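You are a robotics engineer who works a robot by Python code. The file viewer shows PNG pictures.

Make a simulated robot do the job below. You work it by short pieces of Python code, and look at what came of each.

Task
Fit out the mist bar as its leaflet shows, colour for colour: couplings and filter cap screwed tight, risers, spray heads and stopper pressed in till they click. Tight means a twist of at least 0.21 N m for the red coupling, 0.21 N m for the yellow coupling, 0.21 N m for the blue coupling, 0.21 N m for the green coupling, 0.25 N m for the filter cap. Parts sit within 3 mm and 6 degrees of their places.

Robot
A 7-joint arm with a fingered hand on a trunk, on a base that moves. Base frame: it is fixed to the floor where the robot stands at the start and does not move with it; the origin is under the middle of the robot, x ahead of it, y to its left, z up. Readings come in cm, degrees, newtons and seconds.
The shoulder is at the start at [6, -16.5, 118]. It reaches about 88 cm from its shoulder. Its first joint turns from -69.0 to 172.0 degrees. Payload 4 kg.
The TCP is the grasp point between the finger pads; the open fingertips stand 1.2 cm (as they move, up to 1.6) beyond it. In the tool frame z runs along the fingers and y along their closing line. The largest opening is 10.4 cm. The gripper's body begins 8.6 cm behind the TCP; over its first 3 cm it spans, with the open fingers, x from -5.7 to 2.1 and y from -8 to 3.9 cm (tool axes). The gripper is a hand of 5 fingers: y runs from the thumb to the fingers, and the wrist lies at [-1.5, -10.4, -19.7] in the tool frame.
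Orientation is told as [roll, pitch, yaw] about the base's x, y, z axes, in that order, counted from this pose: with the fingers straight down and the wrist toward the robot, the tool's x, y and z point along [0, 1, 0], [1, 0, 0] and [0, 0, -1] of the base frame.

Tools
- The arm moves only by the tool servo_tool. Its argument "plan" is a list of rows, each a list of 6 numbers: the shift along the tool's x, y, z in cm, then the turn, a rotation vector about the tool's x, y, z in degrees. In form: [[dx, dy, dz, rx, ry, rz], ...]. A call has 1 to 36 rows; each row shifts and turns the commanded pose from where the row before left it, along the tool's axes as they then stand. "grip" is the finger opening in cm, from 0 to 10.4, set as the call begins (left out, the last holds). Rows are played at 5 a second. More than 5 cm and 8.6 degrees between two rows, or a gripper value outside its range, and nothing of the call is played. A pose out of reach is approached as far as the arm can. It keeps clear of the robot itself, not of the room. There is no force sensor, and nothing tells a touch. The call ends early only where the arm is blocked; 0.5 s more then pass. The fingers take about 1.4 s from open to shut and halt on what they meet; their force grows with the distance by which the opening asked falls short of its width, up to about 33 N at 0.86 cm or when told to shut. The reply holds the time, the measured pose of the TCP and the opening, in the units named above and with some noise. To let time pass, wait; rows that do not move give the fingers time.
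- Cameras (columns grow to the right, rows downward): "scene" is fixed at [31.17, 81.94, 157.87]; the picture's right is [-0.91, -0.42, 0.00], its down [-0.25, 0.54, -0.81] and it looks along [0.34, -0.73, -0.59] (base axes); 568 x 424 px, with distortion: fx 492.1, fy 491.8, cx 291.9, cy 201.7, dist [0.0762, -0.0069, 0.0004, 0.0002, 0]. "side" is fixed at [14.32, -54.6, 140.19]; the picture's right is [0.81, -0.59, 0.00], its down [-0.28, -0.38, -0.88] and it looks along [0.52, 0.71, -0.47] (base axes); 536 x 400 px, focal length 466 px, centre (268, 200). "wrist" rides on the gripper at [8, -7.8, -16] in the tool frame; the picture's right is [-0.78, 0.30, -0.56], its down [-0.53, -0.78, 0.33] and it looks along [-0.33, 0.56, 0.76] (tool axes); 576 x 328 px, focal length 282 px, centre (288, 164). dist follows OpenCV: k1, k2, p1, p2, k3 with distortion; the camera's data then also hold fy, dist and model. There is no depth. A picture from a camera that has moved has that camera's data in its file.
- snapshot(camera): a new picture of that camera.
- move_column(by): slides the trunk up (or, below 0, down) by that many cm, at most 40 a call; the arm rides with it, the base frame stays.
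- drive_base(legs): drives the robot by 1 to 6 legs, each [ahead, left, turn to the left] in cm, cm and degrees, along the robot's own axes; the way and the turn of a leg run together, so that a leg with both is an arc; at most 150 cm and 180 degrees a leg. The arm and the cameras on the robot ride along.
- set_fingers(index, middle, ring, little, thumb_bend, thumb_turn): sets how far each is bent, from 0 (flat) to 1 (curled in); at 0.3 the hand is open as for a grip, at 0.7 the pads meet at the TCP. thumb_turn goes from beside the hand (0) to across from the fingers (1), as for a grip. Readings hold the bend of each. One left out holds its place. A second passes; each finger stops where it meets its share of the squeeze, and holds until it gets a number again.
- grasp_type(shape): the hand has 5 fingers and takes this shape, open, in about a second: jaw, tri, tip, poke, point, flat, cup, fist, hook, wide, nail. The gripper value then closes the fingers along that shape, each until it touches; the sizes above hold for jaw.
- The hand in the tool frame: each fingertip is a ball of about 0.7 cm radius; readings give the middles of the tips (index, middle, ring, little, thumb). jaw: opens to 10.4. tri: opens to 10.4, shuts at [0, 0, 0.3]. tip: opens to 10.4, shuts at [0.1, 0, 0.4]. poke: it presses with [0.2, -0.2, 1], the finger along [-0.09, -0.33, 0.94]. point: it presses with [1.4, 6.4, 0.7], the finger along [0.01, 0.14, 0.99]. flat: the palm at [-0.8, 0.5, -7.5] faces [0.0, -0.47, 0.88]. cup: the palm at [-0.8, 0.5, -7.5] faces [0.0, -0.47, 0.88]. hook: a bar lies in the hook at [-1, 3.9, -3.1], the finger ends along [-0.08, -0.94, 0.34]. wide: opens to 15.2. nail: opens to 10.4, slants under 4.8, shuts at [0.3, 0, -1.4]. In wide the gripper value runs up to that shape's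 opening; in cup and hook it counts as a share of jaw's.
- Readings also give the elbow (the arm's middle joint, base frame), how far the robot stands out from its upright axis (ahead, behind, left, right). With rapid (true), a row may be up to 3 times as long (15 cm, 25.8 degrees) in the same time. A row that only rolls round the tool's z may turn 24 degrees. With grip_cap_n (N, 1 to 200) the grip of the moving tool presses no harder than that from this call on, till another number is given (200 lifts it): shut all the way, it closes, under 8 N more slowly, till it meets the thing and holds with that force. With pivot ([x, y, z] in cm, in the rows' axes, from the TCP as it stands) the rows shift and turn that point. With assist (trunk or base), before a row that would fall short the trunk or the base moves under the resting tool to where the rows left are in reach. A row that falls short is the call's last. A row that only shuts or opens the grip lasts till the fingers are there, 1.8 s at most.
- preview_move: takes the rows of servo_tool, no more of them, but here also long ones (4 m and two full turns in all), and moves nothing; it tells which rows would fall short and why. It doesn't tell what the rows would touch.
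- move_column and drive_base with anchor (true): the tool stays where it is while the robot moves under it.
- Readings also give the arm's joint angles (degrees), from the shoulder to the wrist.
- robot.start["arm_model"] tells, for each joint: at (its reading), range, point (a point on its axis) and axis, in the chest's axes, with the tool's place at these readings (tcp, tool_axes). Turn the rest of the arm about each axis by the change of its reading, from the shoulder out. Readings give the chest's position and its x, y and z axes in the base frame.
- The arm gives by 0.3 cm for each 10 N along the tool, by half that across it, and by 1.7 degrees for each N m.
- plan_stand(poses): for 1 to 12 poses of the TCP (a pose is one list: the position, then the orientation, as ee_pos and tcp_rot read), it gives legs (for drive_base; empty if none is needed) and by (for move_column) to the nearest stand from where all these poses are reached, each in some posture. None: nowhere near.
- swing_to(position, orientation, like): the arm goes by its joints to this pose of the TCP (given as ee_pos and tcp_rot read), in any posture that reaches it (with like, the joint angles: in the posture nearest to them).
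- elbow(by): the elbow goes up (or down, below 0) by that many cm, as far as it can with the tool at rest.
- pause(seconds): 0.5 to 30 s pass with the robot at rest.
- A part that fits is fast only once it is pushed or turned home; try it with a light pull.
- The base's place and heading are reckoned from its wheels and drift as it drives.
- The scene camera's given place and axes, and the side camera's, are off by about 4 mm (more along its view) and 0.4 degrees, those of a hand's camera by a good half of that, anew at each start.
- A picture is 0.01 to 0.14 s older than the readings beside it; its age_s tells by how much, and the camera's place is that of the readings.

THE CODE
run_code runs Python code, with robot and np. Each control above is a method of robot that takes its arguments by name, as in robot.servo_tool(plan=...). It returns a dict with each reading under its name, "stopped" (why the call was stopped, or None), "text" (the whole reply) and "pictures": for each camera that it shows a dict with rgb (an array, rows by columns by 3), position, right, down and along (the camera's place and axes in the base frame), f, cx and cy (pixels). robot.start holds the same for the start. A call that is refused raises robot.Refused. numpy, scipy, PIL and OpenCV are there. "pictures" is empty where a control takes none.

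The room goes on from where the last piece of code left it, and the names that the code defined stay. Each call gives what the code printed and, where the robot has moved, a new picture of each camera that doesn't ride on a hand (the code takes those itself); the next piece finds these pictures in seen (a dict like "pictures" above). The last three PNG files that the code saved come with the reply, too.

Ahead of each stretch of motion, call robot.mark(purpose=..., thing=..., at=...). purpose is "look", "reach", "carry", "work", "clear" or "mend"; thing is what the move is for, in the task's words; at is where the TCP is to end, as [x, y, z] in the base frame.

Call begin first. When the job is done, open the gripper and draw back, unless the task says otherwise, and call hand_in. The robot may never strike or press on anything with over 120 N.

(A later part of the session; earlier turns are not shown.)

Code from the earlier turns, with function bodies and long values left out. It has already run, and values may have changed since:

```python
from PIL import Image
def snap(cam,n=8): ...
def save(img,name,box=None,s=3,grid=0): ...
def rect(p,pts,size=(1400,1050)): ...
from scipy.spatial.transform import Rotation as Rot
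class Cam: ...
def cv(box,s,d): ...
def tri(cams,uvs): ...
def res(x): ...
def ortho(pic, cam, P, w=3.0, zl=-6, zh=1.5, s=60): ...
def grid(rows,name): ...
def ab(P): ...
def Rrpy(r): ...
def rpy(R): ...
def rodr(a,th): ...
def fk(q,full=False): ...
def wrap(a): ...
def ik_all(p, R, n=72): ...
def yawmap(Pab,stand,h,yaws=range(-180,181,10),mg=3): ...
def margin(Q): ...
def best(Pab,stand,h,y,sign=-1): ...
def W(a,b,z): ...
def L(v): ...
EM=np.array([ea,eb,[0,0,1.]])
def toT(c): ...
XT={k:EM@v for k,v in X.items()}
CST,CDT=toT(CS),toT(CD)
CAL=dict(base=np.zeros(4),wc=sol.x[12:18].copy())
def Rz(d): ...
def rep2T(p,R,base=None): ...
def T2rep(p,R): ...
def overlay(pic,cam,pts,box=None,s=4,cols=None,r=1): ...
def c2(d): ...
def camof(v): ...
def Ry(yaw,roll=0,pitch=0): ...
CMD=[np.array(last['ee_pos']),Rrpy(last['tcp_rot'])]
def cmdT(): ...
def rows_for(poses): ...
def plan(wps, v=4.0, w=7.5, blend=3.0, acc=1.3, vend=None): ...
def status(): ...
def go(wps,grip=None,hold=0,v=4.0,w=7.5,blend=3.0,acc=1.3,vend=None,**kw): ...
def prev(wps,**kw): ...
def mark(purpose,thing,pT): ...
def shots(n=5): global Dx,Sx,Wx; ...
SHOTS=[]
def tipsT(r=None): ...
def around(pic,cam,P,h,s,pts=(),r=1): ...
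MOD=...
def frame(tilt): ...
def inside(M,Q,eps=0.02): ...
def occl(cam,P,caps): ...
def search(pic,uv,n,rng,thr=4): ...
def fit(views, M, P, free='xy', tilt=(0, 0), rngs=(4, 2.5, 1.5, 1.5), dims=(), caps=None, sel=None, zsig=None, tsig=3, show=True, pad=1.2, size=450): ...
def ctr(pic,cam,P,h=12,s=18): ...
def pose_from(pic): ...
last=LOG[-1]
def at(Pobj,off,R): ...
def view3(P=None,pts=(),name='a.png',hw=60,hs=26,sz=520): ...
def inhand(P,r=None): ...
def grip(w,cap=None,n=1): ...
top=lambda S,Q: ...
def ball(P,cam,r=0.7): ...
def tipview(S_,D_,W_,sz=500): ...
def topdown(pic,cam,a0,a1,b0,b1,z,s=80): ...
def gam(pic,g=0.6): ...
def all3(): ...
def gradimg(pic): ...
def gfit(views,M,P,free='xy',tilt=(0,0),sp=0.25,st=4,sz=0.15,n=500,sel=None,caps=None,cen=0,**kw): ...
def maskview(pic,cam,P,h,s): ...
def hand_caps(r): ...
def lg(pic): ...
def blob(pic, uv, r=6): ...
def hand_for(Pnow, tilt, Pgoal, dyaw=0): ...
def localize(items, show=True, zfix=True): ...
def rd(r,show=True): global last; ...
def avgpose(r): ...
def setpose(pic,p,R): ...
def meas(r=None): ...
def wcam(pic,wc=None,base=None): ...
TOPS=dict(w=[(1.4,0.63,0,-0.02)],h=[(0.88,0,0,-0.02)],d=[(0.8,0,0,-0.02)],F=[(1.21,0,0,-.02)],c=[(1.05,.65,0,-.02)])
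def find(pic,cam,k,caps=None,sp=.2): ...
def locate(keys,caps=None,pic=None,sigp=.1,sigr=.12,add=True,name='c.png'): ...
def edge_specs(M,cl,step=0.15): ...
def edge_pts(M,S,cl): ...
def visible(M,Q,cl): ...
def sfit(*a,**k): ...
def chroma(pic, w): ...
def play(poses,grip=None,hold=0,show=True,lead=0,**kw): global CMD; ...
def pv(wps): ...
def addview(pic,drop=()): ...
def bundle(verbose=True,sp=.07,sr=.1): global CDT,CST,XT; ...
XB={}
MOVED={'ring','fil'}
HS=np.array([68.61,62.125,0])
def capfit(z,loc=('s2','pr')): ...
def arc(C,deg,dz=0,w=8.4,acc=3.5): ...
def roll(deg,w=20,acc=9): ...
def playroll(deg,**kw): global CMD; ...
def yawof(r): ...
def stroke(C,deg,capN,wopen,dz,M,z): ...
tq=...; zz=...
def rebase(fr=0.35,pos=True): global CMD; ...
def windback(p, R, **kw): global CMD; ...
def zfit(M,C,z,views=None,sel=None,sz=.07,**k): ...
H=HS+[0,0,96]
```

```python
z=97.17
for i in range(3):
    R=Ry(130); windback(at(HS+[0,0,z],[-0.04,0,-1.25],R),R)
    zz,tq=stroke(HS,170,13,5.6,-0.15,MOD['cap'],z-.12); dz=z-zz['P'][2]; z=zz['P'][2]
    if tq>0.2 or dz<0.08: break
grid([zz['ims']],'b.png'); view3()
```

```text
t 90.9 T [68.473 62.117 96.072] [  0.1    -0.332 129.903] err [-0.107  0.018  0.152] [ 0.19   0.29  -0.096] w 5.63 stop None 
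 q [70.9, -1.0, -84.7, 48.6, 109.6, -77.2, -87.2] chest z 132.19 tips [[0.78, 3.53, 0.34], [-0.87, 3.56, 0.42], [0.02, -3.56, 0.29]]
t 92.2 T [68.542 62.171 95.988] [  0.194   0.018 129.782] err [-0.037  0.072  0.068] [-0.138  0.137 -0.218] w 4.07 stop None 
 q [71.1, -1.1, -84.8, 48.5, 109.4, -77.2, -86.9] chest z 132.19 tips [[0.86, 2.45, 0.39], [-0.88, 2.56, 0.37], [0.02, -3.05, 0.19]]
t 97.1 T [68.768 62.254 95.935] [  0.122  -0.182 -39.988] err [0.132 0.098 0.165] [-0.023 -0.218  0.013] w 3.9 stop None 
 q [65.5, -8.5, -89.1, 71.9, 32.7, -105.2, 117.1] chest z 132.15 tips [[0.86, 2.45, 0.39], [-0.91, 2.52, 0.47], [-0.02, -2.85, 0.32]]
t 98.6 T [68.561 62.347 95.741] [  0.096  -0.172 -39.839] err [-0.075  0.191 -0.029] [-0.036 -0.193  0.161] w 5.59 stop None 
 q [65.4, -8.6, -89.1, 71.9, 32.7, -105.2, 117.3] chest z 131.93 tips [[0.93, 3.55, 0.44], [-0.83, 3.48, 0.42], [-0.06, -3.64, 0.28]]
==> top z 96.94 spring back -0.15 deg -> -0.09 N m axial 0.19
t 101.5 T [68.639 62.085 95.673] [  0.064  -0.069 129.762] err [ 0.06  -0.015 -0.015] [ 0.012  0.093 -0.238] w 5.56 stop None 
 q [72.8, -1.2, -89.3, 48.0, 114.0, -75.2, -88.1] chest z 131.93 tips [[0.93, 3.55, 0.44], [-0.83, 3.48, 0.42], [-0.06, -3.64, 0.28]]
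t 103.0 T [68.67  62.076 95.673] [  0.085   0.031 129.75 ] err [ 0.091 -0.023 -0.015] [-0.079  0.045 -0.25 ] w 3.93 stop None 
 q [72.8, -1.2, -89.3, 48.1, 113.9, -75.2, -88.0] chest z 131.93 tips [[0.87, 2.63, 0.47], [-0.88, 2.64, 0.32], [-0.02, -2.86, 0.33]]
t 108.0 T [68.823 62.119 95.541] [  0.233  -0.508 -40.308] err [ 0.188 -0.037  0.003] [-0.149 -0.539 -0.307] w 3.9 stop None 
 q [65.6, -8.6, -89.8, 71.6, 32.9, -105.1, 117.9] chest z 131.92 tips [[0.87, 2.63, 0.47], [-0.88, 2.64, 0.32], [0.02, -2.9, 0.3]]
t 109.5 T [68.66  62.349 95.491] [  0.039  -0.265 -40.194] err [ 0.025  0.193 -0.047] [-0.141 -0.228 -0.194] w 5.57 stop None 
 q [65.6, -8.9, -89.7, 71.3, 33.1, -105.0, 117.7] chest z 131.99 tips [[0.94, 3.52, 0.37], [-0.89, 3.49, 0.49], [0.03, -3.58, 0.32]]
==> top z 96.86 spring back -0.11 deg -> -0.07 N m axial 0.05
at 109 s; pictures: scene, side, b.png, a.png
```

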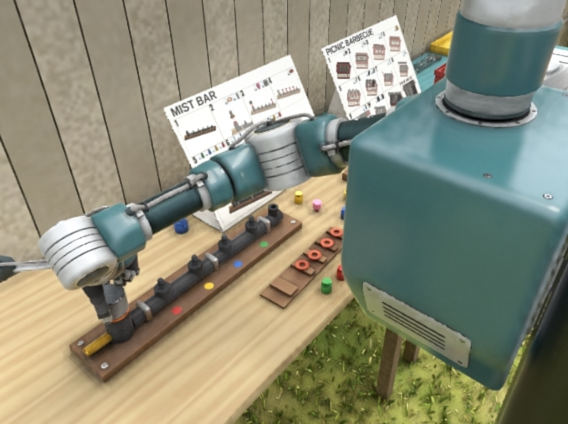

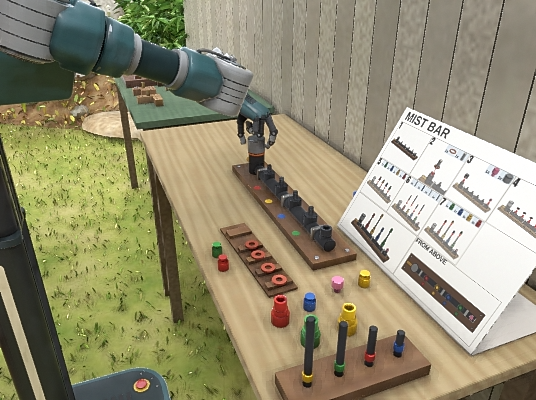

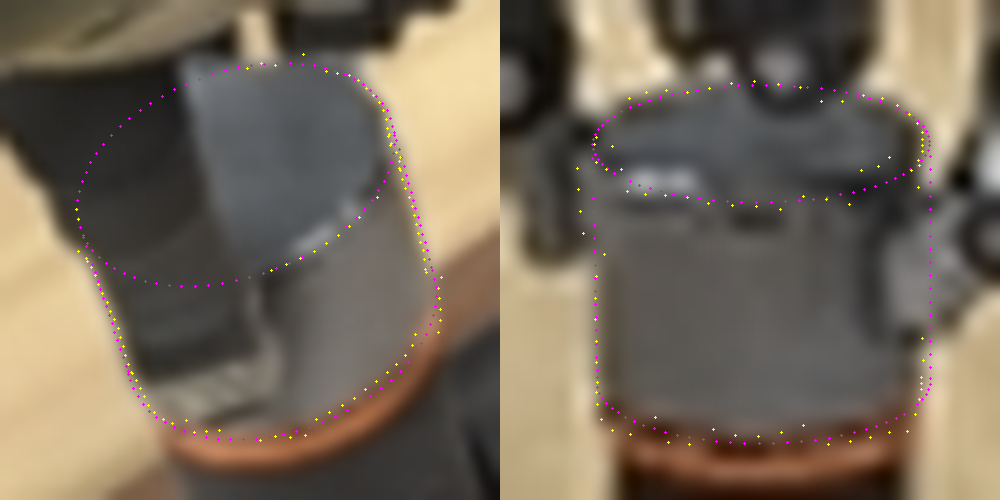

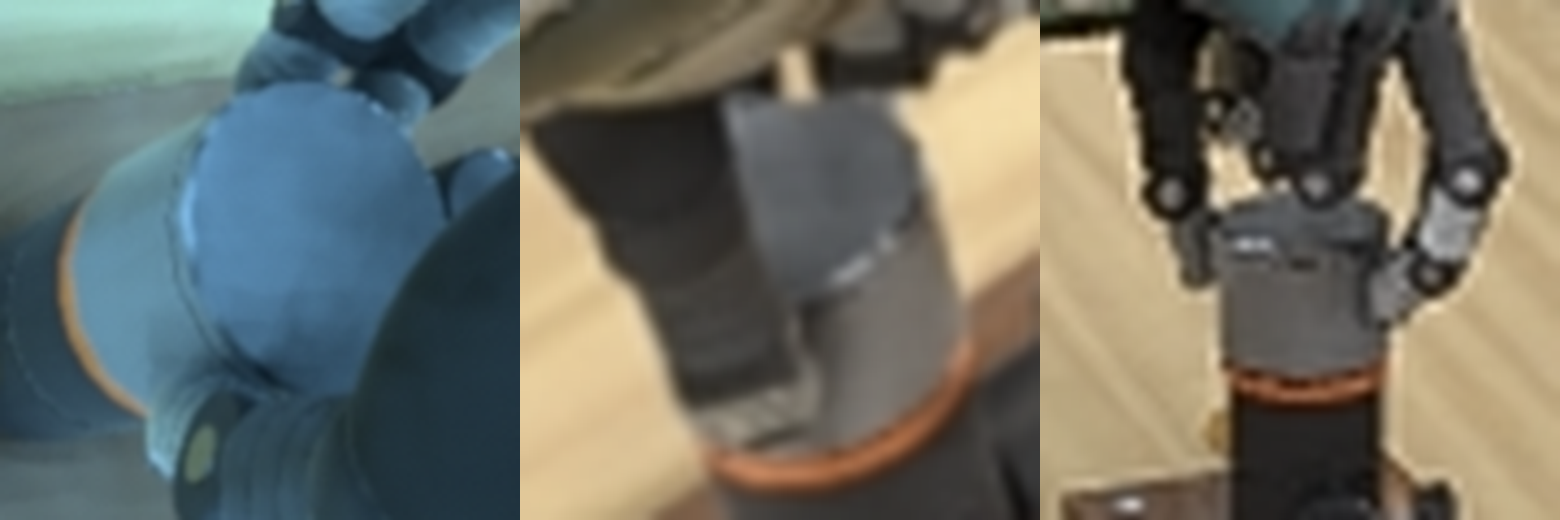

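```python
for i in range(2):
    R=Ry(130); windback(at(HS+[0,0,z],[-0.04,0,-1.25],R),R)
    zz,tq=stroke(HS,170,13,5.6,-0.15,MOD['cap'],z-.1); dz=z-zz['P'][2]; z=zz['P'][2]
    if tq>0.15 or dz<0.05: break
grid([zz['ims']],'b.png'); view3()
```

```text
t 112.2 T [68.484 62.256 95.599] [ -0.013  -0.494 130.123] err [-0.095  0.157 -0.013] [0.387 0.308 0.123] w 5.57 stop None 
 q [71.6, -1.5, -87.1, 47.3, 112.0, -76.3, -88.6] chest z 132.09 tips [[0.94, 3.52, 0.37], [-0.89, 3.49, 0.49], [0.03, -3.58, 0.32]]
t 113.5 T [68.565 62.247 95.509] [  0.05   -0.185 129.927] err [-0.014  0.148 -0.103] [ 0.109  0.157 -0.073] w 4.04 stop None 
 q [71.7, -1.6, -87.2, 47.3, 111.9, -76.1, -88.4] chest z 132.09 tips [[0.89, 2.55, 0.34], [-0.94, 2.48, 0.27], [0.01, -3.04, 0.25]]
t 118.4 T [68.806 61.969 95.434] [  0.25   -0.093 -39.947] err [ 0.17  -0.187 -0.028] [ 0.132 -0.233  0.053] w 3.78 stop None 
 q [64.6, -8.3, -88.6, 71.7, 31.6, -105.0, 116.7] chest z 131.98 tips [[0.82, 2.49, 0.42], [-0.79, 2.49, 0.33], [0.01, -3.04, 0.25]]
t 119.9 T [68.76  62.378 95.351] [ -0.176  -0.008 -40.069] err [ 0.124  0.222 -0.111] [-0.14   0.107 -0.069] w 5.69 stop None 
 q [64.6, -9.0, -88.4, 70.9, 31.8, -105.2, 116.5] chest z 132.06 tips [[0.74, 3.5, 0.43], [-0.9, 3.59, 0.41], [0.02, -3.74, 0.23]]
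==> top z 96.32 spring back 0.12 deg -> 0.07 N m axial 0.08
t 122.8 T [68.635 62.22  94.948] [  0.084  -0.372 130.123] err [ 0.056  0.12  -0.123] [0.231 0.303 0.123] w 5.68 stop None 
 q [70.9, -2.2, -86.5, 46.0, 111.2, -76.6, -89.3] chest z 132.03 tips [[0.74, 3.5, 0.43], [-0.88, 3.51, 0.37], [0.02, -3.55, 0.34]]
t 124.2 T [68.739 62.427 95.015] [  0.058  -0.202 130.02 ] err [ 0.159  0.328 -0.056] [0.117 0.175 0.02 ] w 3.89 stop None 
 q [71.0, -2.4, -86.6, 45.7, 111.2, -76.6, -89.3] chest z 132.03 tips [[0.91, 2.54, 0.37], [-0.76, 2.43, 0.51], [-0.14, -3.08, 0.3]]
t 129.3 T [69.151 62.367 94.821] [  0.034  -0.46  -39.039] err [ 0.516  0.211 -0.1  ] [-0.266 -0.376  0.961] w 3.68 stop None 
 q [64.5, -8.8, -89.3, 70.7, 31.2, -103.9, 116.2] chest z 131.98 tips [[0.92, 2.22, 0.34], [-0.84, 2.6, 0.34], [-0.36, -2.91, 0.31]]
t 130.8 T [68.76  62.474 94.686] [ -0.24   -0.229 -39.989] err [ 0.125  0.318 -0.235] [-0.331 -0.021  0.011] w 5.67 stop None 
 q [64.2, -9.2, -89.1, 70.1, 31.5, -104.4, 116.7] chest z 132.01 tips [[0.88, 3.49, 0.39], [-0.91, 3.63, 0.45], [-0.13, -3.78, 0.28]]
==> top z 96.30 spring back 0.95 deg -> 0.56 N m axial 0.13
at 131 s; pictures: scene, side, b.png, a.png
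```

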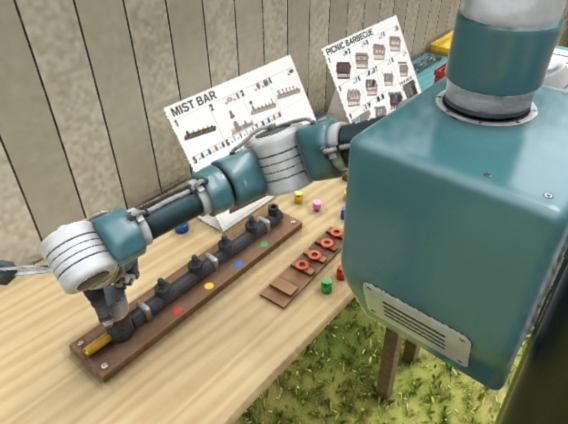

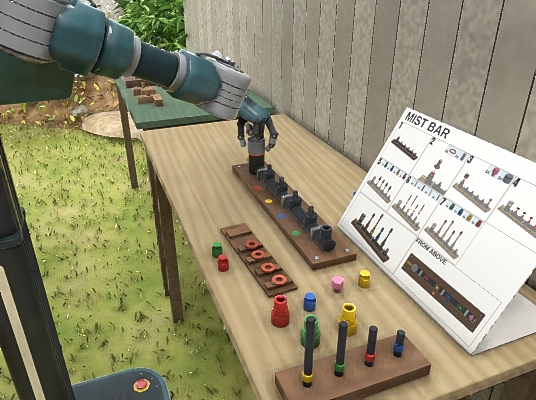

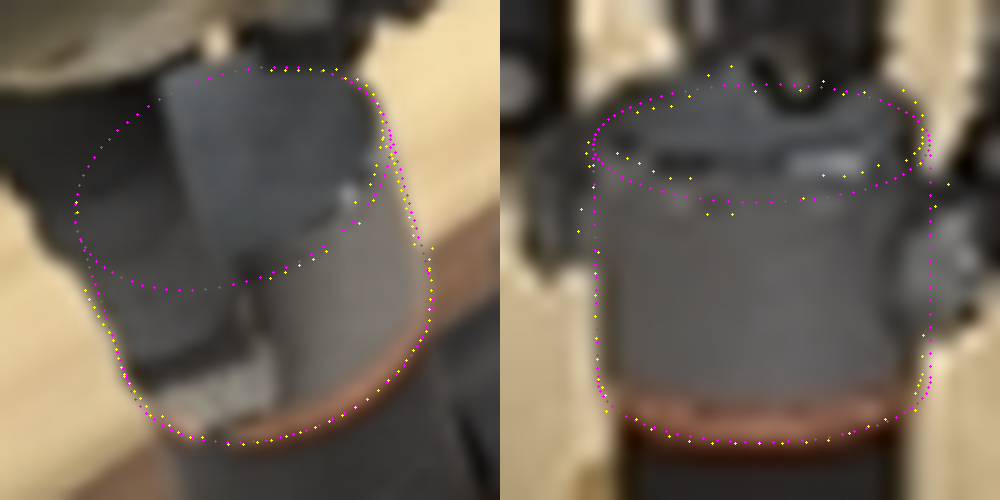

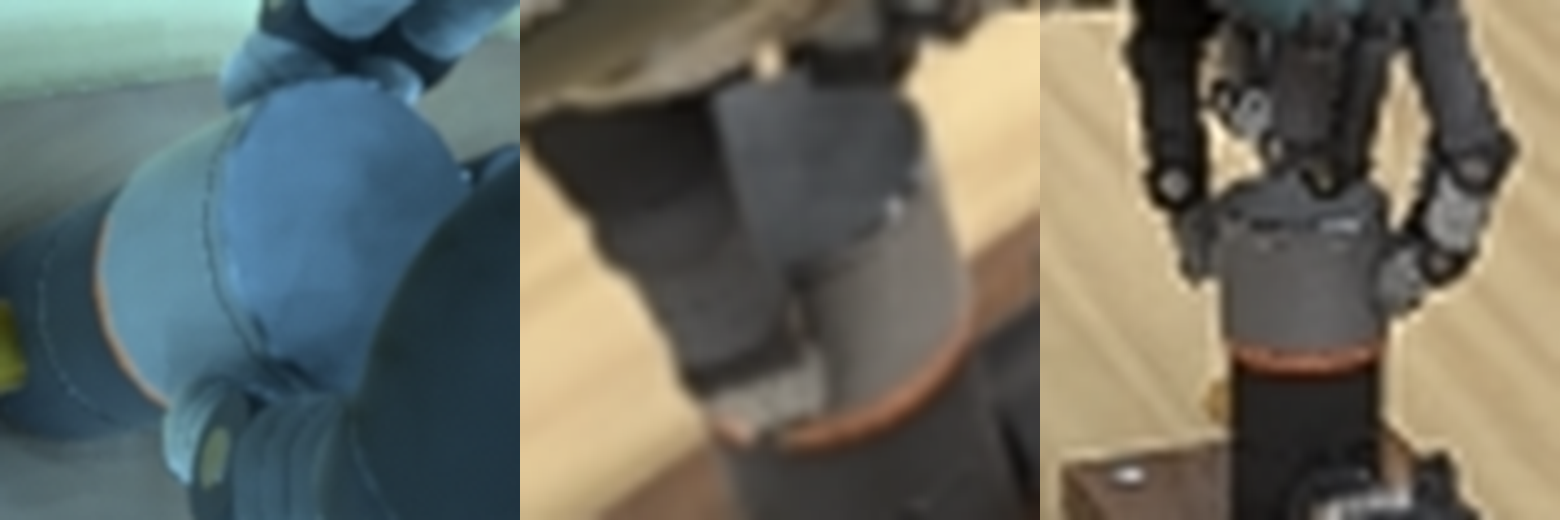

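```python
CMD[0]=CMD[0]+EM.T@[0.08,0.2,-0.15]
MOD['pink']=[(1.07,0,0,-1.5),(0.5,0,-1.5,-2.75)]; XT['pink']=np.array([65.01,9.87,88.04]); MOVED.add('pink')
p0,R0=cmdT(); R=Ry(70); tgt=at(XT['pink'],[-0.1,0,-0.45],R)
mark('clear','filter cap',p0+[0,0,5])
wp=[(p0+[0,0,5.5],R0),(p0+[-2,-16,7],Ry(5)),(tgt+[-.5,3,9],R),(tgt+[0,0,2.7],R)]
prev(wp,v=4.8,w=8,vend=1.0)
mark('reach','stopper',tgt)
go(wp,v=4.8,w=8,vend=1.0)
shots(6)
Image.fromarray(overlay(Wx,wcam(Wx),[np.array(list(XT.values())),tipsT()],(20,0,460,328),3.4,r=2)).save('a.png')
gc=gfit([(Sx,CST),(Dx,CDT)],MOD['cap']+[(2.32,0,-3.56,-4.0)],HS+[0,0,96.62],'xyz',sp=.05,sz=.05,size=500); grid([gc['ims']],'b.png')
```

```text
every row is in reach
fingertips at the last pose, as now bent (base frame): [[66.7, -4.2, 89.9], [68.2, -5.1, 89.9], [67.1, -9.6, 96.1], [67.9, -10.4, 96.7], [63.4, -10.7, 90.0]]
t 135.4 T [64.877  9.778 90.17 ] [ 0.096  0.192 69.948] err [-0.039 -0.126 -0.12 ] [-0.147  0.155 -0.052] w 5.63 stop None 
 q [64.4, 69.1, -93.8, 75.3, 131.0, -51.1, -88.1] chest z 132.15 tips [[0.88, 3.49, 0.39], [-0.91, 3.63, 0.45], [-0.13, -3.78, 0.28]]
fit [68.713 62.098 96.647] tilt [0. 0.] dims [] n [183, 45] mad 0.25
at 135 s; pictures: scene, side, a.png, b.png
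```

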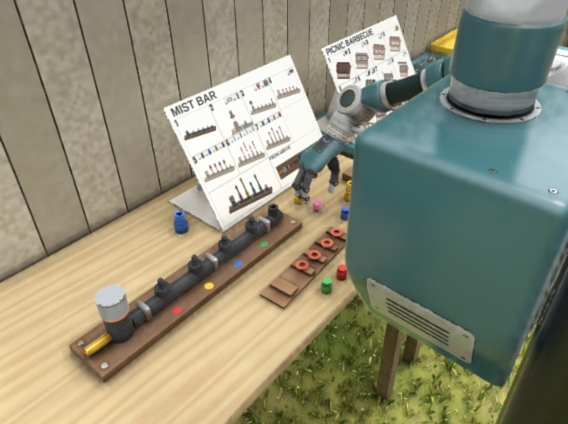

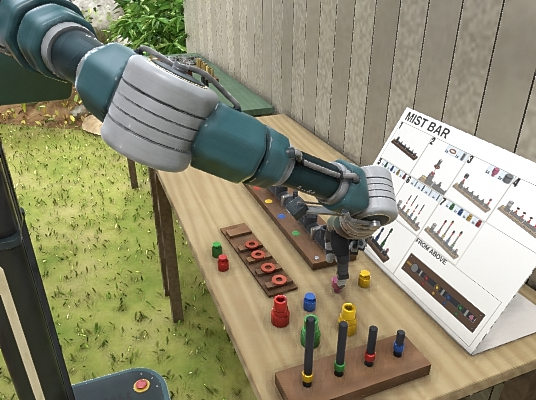

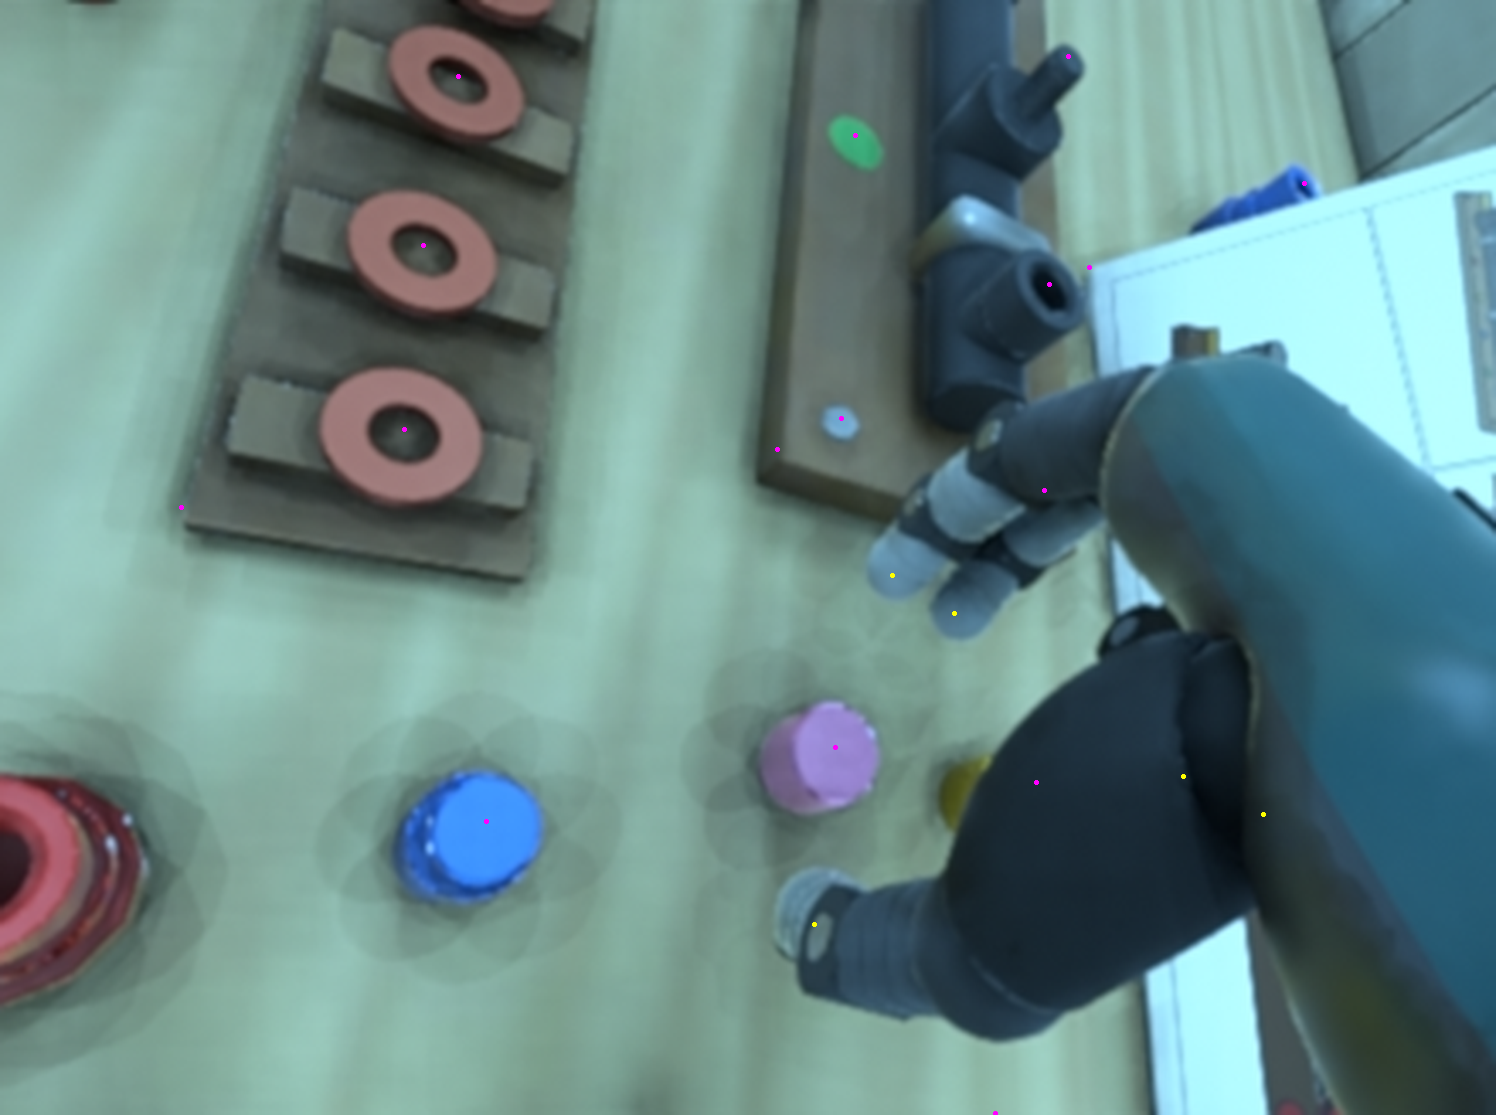

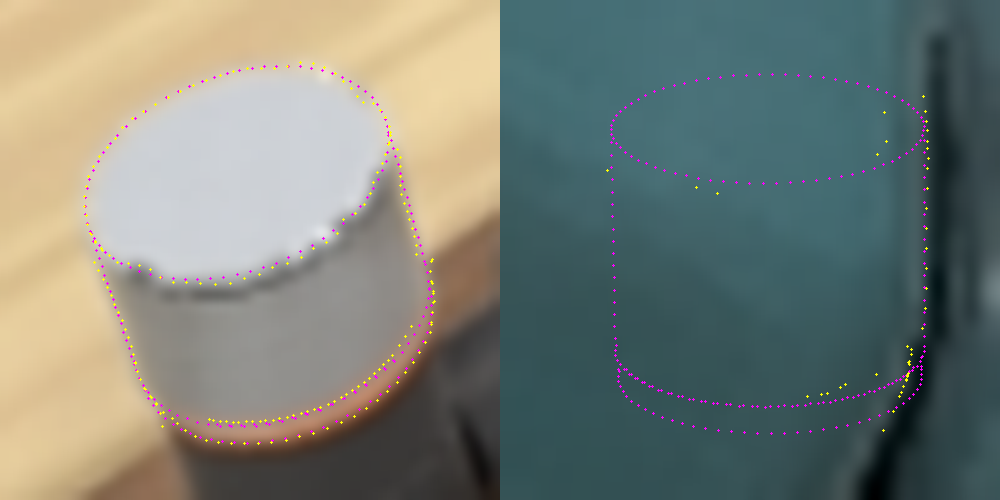

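```python
locate(['w2','w3','w4','dg','s3','sp','pg','hb','pink']); addview(Wx); bundle(False)
print(CAL); print([ (k,XT[k]) for k in ['sp','pg','w2','w3','w4']],XB['pink']); status()
g=gfit([(Wx,wcam(Wx))],MOD['pink'],XT['pink'],'xy',sp=.05,size=400)
rebase(); R=Ry(70); tgt=at(g['P'],[-0.12,-0.08,-0.45],R)
go([(tgt+[0,0,1.6],R),(tgt,R)],grip=3.4,v=1.0,acc=.6)
shots(4); g=gfit([(Wx,wcam(Wx))],MOD['pink'],XT['pink'],'xy',sp=.1,size=400); print(inhand(g['P'])); view3()
```

```text
located [64.831  9.888 90.157] [ 0.032  0.136 69.942] shift [-0.047  0.111 -0.013  0.031 -0.079 -0.006] res {'w2': 0.09, 'w3': 0.19, 'w4': 0.31, 'dg': 1.16, 's3': 0.41, 'sp': 0.88, 'pg': 0.55, 'hb': 0.72, 'pink': 0.59}
  minus cmd [-0.085 -0.016 -0.133] [-0.117  0.077 -0.058]
{'base': array([-0.111,  0.444, -0.016, -0.207]), 'wc': array([ 0.071,  0.026,  0.237, -0.202,  0.112, -0.215]), 'S': array([ 0.076, -0.023,  0.038,  0.141,  0.167,  0.042]), 'D': array([ 0.141, -0.05 , -0.242,  0.093,  0.066, -0.059])}
[('sp', array([68.662, 21.621, 91.533])), ('pg', array([68.65 , 28.662, 92.807])), ('w2', array([54.819, 24.148, 87.019])), ('w3', array([55.075, 19.32 , 87.019])), ('w4', array([55.59 , 15.016, 87.017]))] [65.012  9.895 88.023]
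t 135.4 T [64.856  9.882 90.171] [ 0.077  0.156 69.95 ] err [-0.07  -0.06  -0.118] [-0.121  0.126 -0.05 ] w 5.63 stop None 
 q [64.4, 69.1, -93.8, 75.3, 131.0, -51.1, -88.1] chest z 132.15 tips [[0.88, 3.49, 0.39], [-0.91, 3.63, 0.45], [-0.13, -3.78, 0.28]]
fit [65.005  9.831 88.04 ] tilt [0. 0.] dims [] n [137] mad 0.38
t 136.8 T [64.891  9.893 87.661] [ 0.041  0.239 70.015] err [-0.028 -0.055  0.071] [-0.211  0.12   0.015] w 3.41 stop None 
 q [61.0, 66.7, -93.0, 71.9, 132.4, -49.7, -91.1] chest z 132.15 tips [[0.89, 2.22, 0.36], [-0.88, 2.29, 0.34], [0.02, -2.3, 0.19]]
fit [64.985  9.863 88.04 ] tilt [0. 0.] dims [] n [126] mad 0.34
[-0.098  0.002 -0.379]
at 137 s; pictures: scene, side, c.png, a.png
```

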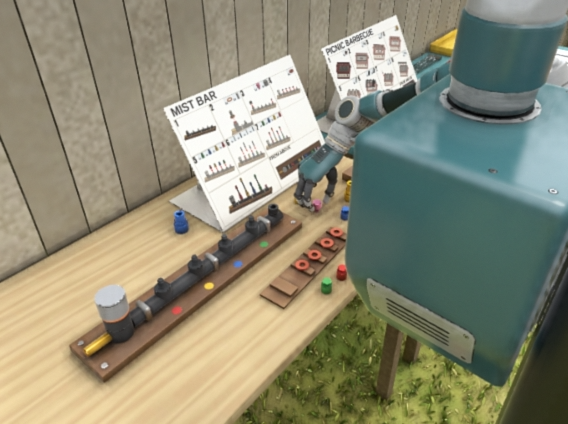

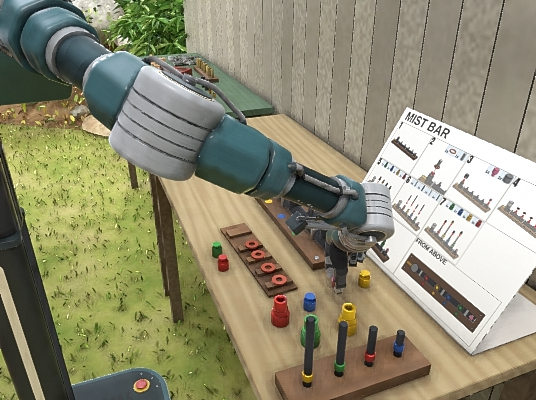

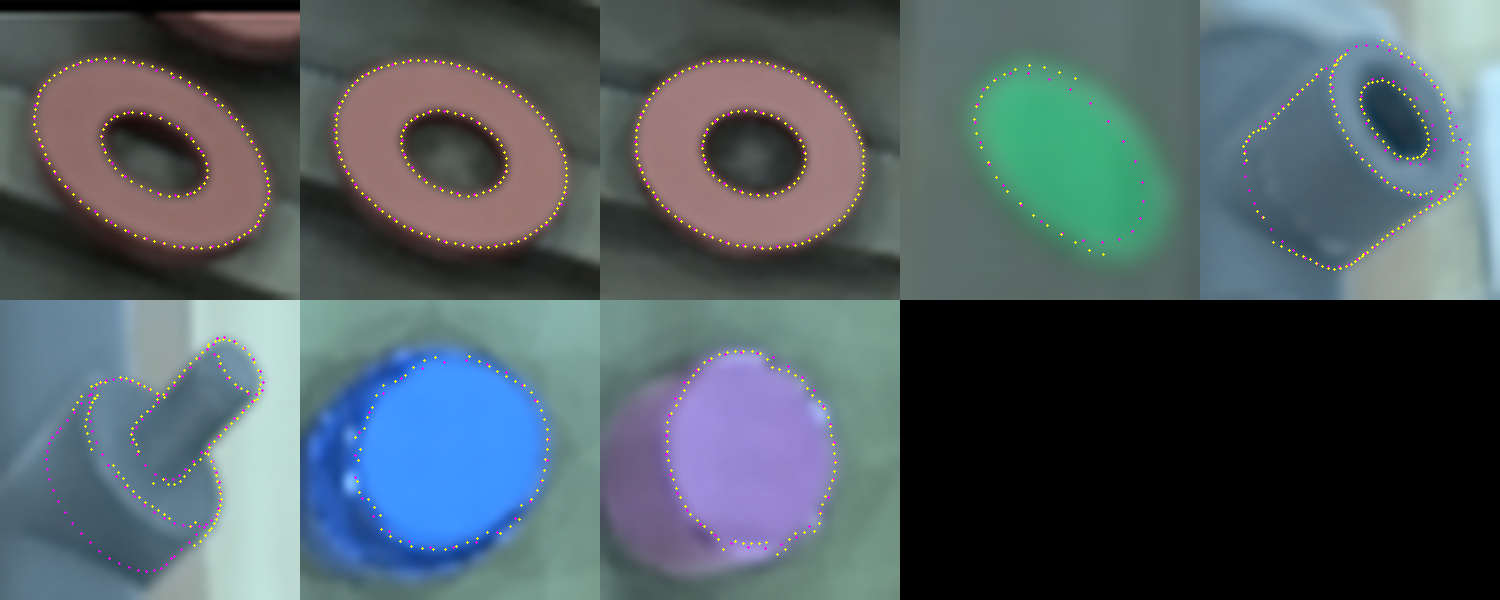

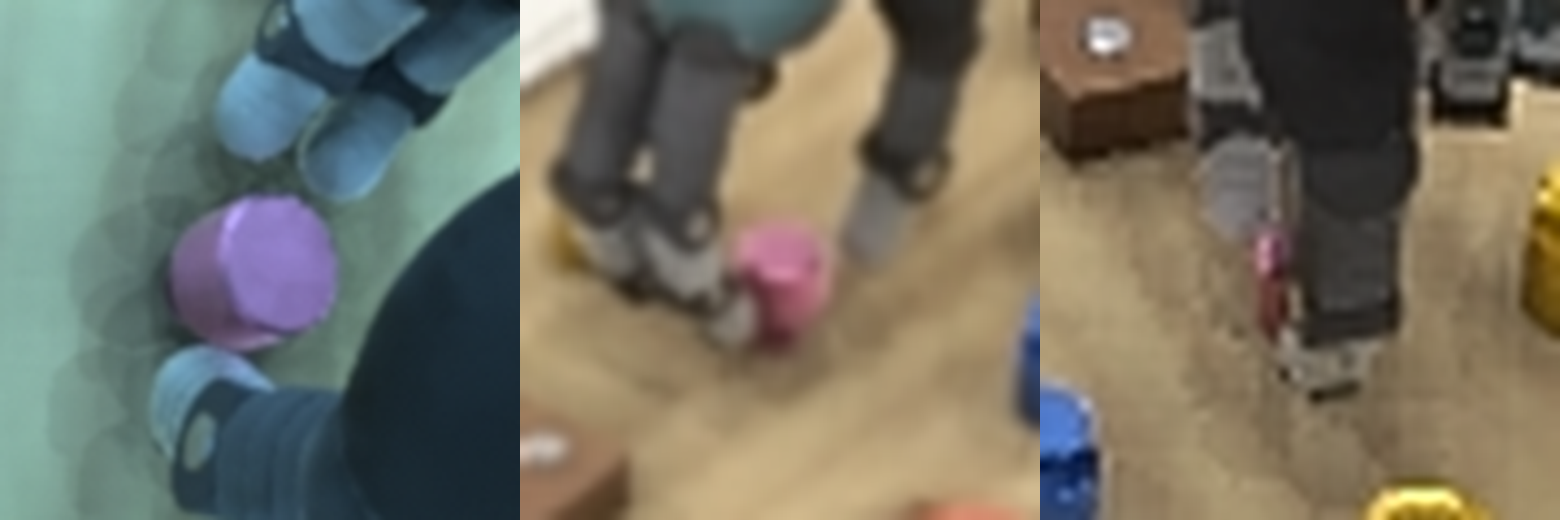

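```python
grip(0,7)
shots(5)
g=gfit(all3(),MOD['pink'],XT['pink'],'xyzt',sp=.15,st=3,sz=.05,zsig=.05,size=500,cen=-1); print(inhand(g['P'])); grid([g['ims']],'b.png')
```

```text
t 138.3 T [64.901  9.89  87.703] [ 0.029  0.235 70.016] err [-0.018 -0.058  0.113] [-0.211  0.107  0.016] w 1.3 stop None 
 q [61.1, 66.7, -93.0, 72.0, 132.4, -49.7, -91.1] chest z 132.15 tips [[0.77, 1.22, 0.37], [-0.82, 1.43, 0.37], [0.13, -1.82, 0.33]]
fit [65.074  9.685 88.026] tilt [3.042 6.174] dims [] n [89, 35, 23] mad 0.23
[-0.232 -0.135 -0.322]
at 138 s; pictures: scene, side, b.png
```

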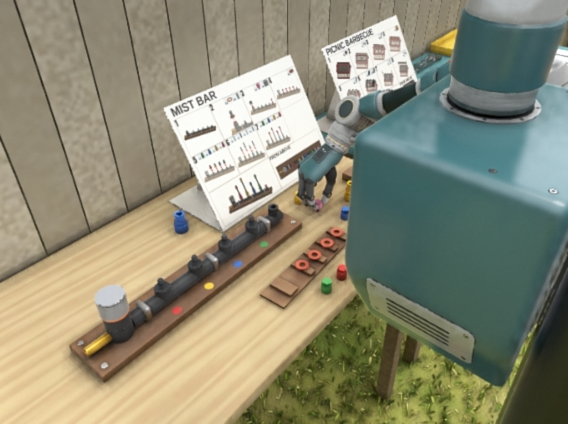

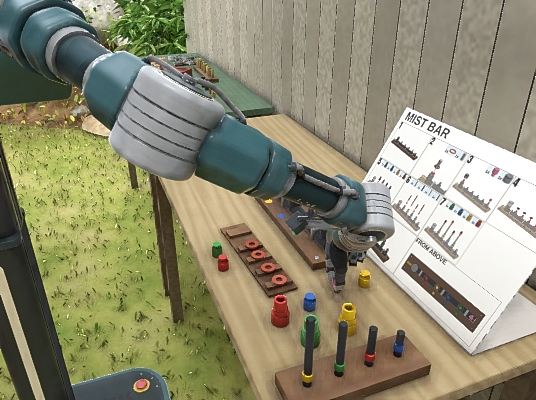

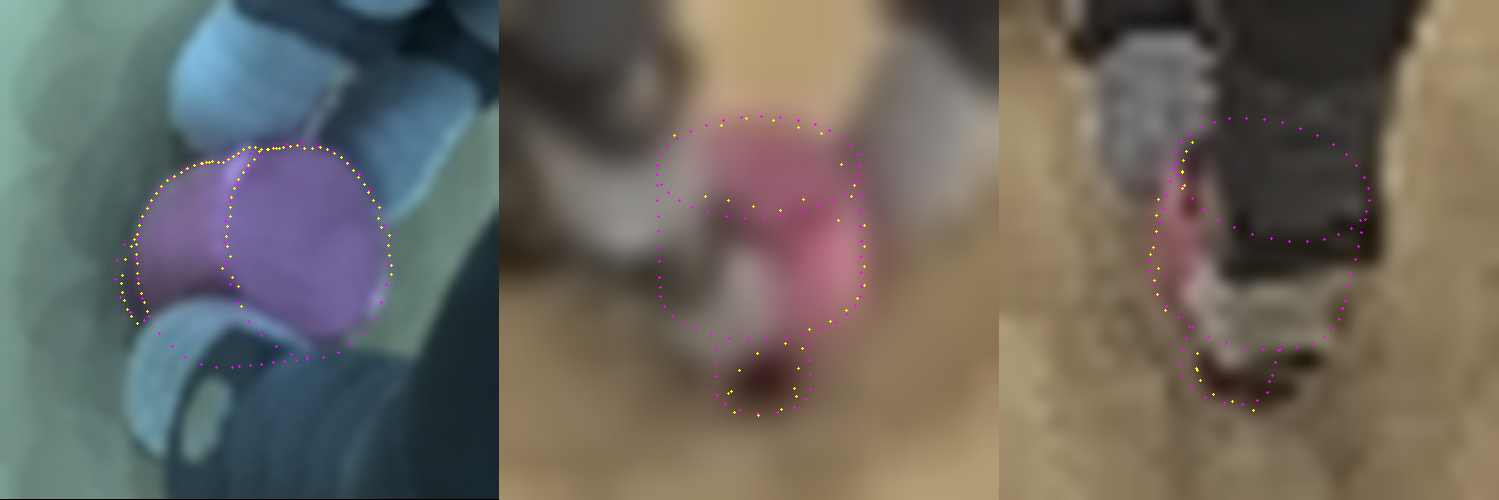

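```python
def part_in_hand(g,r=None): p,R=meas(r); return R.T@(g['P']-p),R.T@frame(g['tilt'])[:,2]
def tilt_of(ax):
    v=np.cross([0,0,1.],ax); s=np.linalg.norm(v); return np.degrees(v[:2]/max(s,1e-9)*np.arcsin(s))
def pred(ih): p,R=meas(); return p+R@ih[0],tilt_of(R@ih[1])
ih=part_in_hand(g); p0,R0=cmdT(); R=Ry(45); SP=XT['sp'].copy()
tip=ih[0]-2.75*ih[1]; tgt=at(SP+[0,0,0.65],tip,R)
mark('carry','stopper',tgt-[0,0,1.9])
go([(p0+[0,0,5],R0),(tgt+[-.5,-3,3],Ry(50)),(tgt+[0,0,1.5],R),(tgt,R)],v=3,vend=.6,blend=2)
shots(8)
Image.fromarray(overlay(Wx,wcam(Wx),[np.array(list(XT.values()))],(100,60,400,328),4,r=2)).save('a.png')
P,tl=pred(ih)
g=gfit(all3(),MOD['pink'],P,'xyzt',tilt=tl,sp=.1,st=3,sz=.05,zsig=.07,size=500,cen=-1); print(inhand(g['P'])); grid([g['ims']],'b.png'); view3(SP+[0,0,1],name='c.png',hw=40,hs=18)
```

```text
t 141.0 T [68.858 21.682 94.649] [ 0.08   0.042 45.227] err [0.067 0.065 0.057] [0.027 0.087 0.227] w 1.21 stop None 
 q [79.7, 66.2, -106.7, 97.3, 96.3, -29.2, -22.1] chest z 131.85 tips [[0.87, 1.23, 0.37], [-0.82, 1.43, 0.37], [0.13, -1.82, 0.33]]
fit [68.843 21.444 94.985] tilt [5.339 4.316] dims [] n [85, 45, 36] mad 0.25
[-0.157 -0.179 -0.337]
at 141 s; pictures: scene, side, a.png, b.png, c.png
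```

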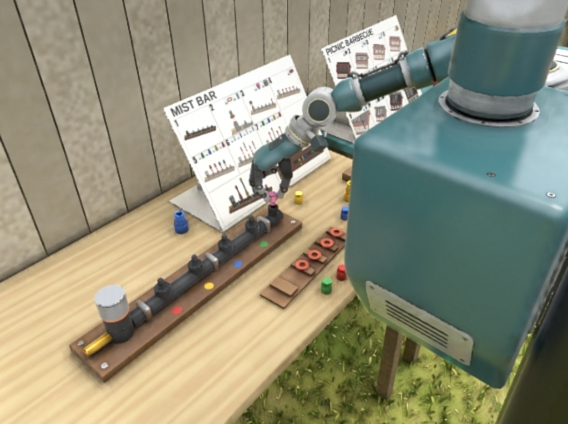

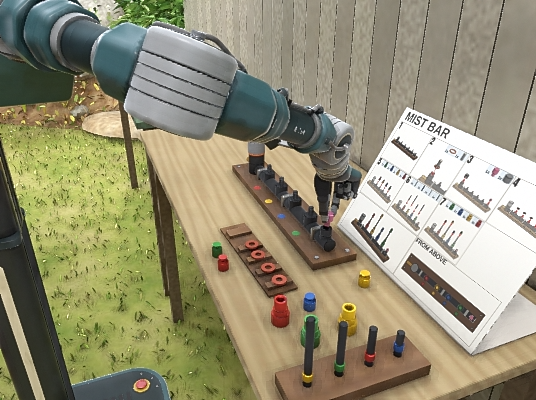

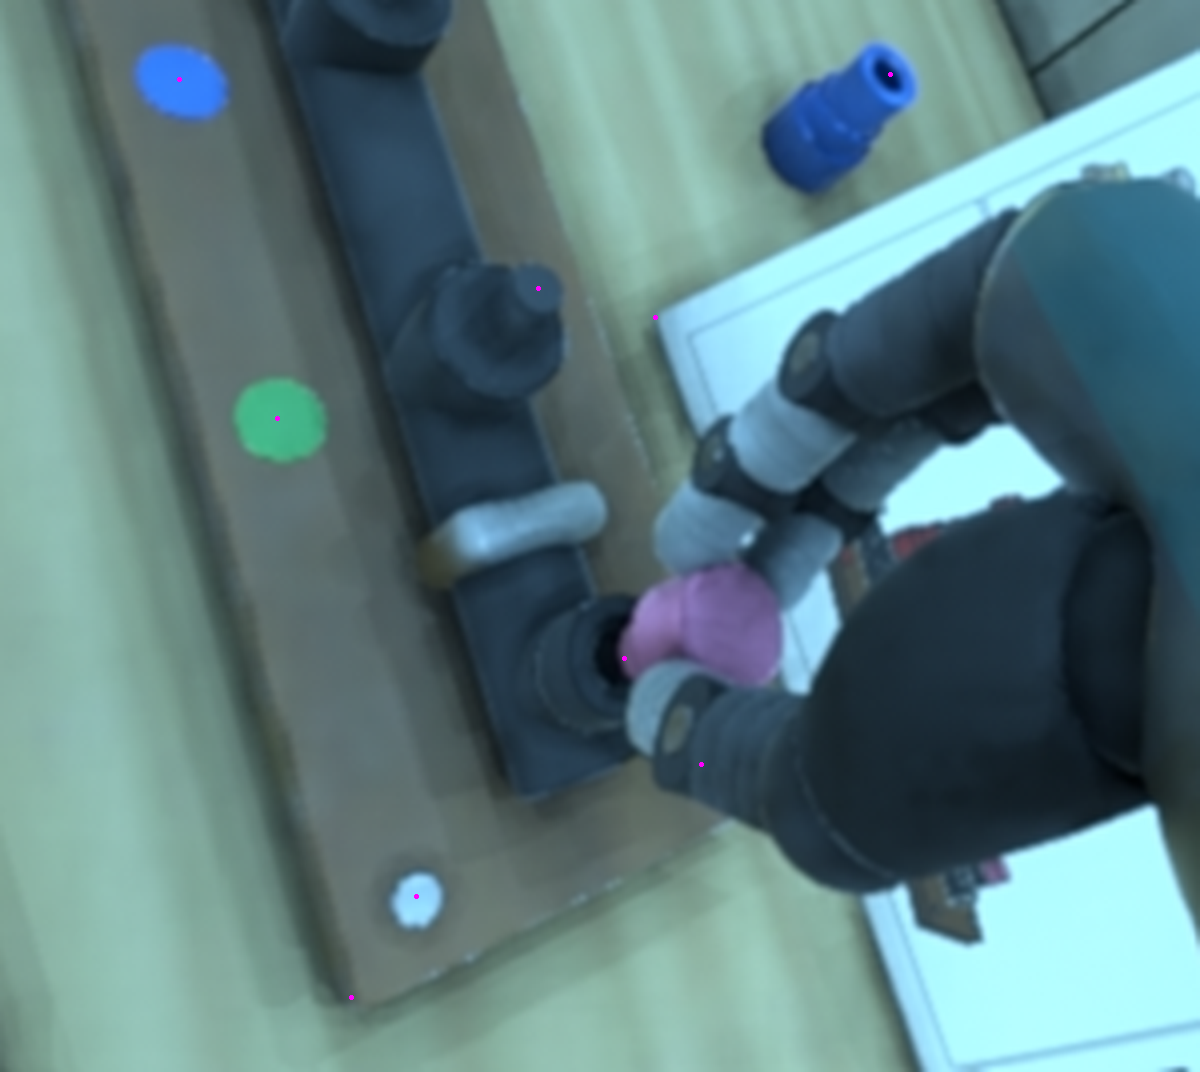

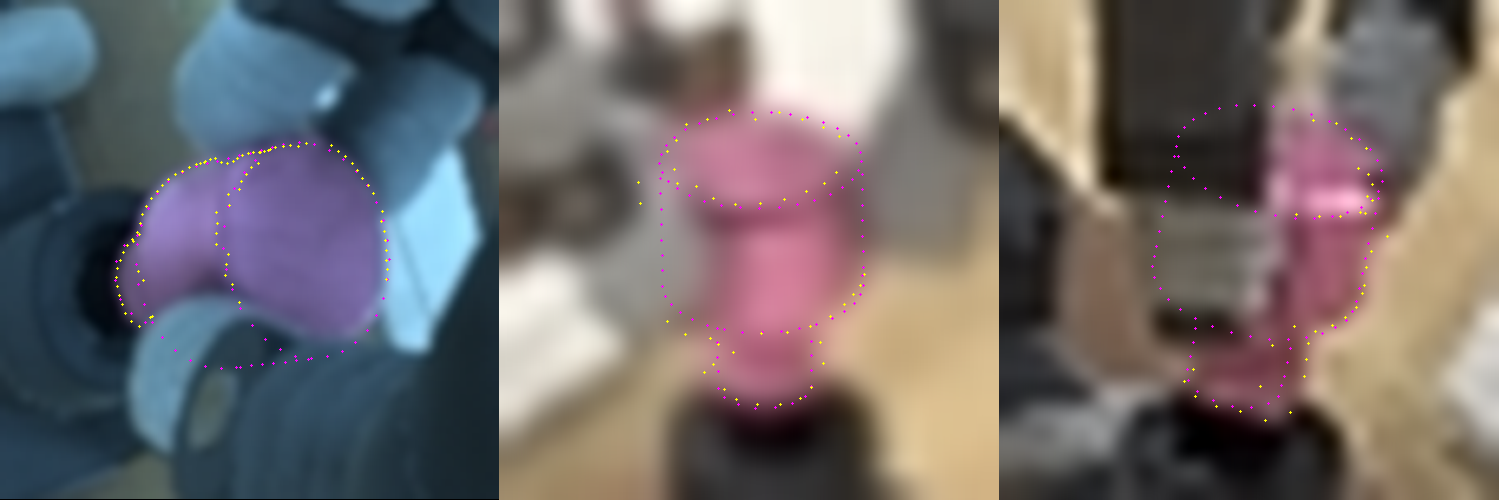

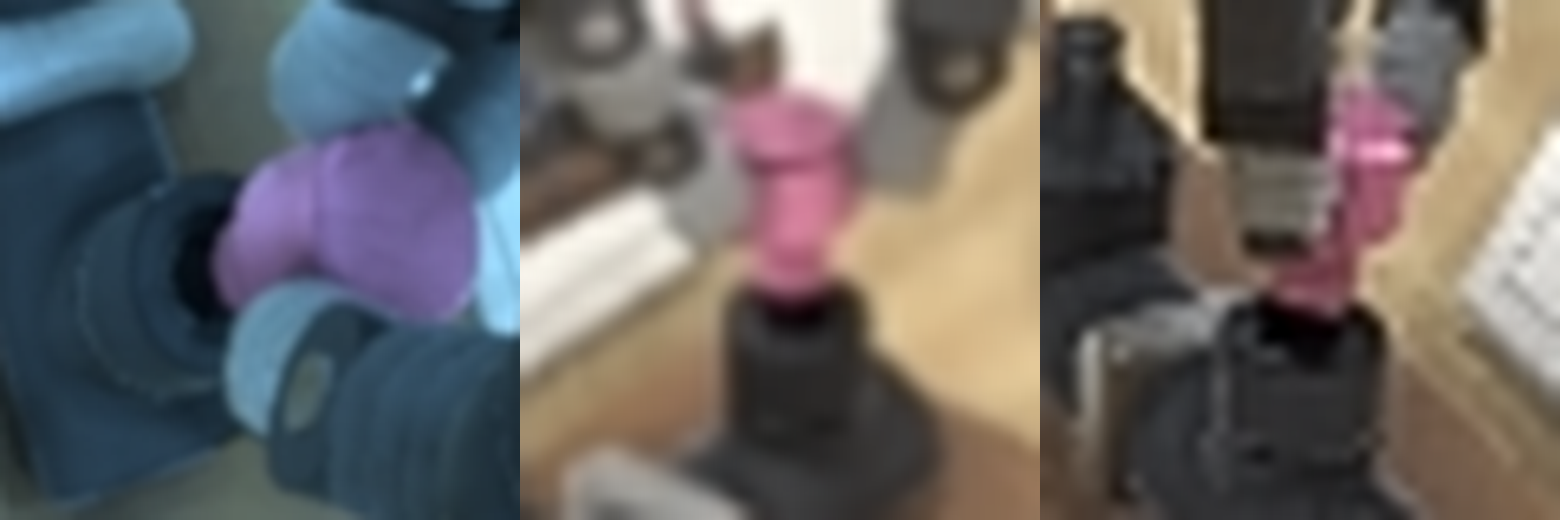

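```python
gd=gfit([(chroma(Wx,[-.5,1,-.5]),wcam(Wx))],TOPS['d'],XT['dg'],'xy',sp=.05,dims=[(0,0)],rngs=(2.5,2,1.5))
TOPS['d']=[(gd['M'][0][0],0,0,-.02)]
_find=find
def find(pic,cam,k,caps=None,sp=.2):
    if k[0]=='d':
        q=chroma(pic,dict(r=[1,-.5,-.5],y=[.5,.5,-1],b=[-.5,-.5,1],g=[-.5,1,-.5])[k[1]])
        g=gfit([(q,cam)],TOPS['d'],XT[k],'xy',sp=sp,n=200,show=False,size=300,caps=caps,pad=.6); return cam.proj(g['P']),g
    return _find(pic,cam,k,caps,sp)
locate(['dg','db','s3','pg','cb','sp'],caps=[(g['P']-[0,0,.7],g['P']-[0,0,2.3],1.15)])
g=gfit(all3(),MOD['pink'],g['P'],'xyzt',tilt=g['tilt'],sp=.07,st=2,sz=.05,zsig=.07,size=500,cen=-1,dims=[(1,0),(0,0),(0,3)],rngs=(2,1.5,1.2)); print(inhand(g['P']),'tip',g['P']-2.75*frame(g['tilt'])[:,2],SP); grid([g['ims']],'b.png')
```

```text
fit [65.224 28.618 87.081] tilt [0. 0.] dims [0.911] n [46] mad 0.10
located [68.808 21.7   94.743] [ 0.079  0.037 45.21 ] shift [-0.05   0.019  0.095  0.003 -0.005 -0.016] res {'dg': 0.3, 'db': 0.19, 's3': 0.94, 'pg': 1.24, 'cb': 0.43, 'sp': 2.15}
  minus cmd [0.017 0.083 0.152] [0.029 0.082 0.21 ]
fit [68.88  21.464 94.983] tilt [5.415 5.198] dims [ 0.487  1.069 -1.546] n [84, 45, 37] mad 0.24
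[-0.217 -0.117 -0.24 ] tip [68.631 21.723 92.256] [68.662 21.621 91.533]
at 141 s; pictures: c.png, b.png
```

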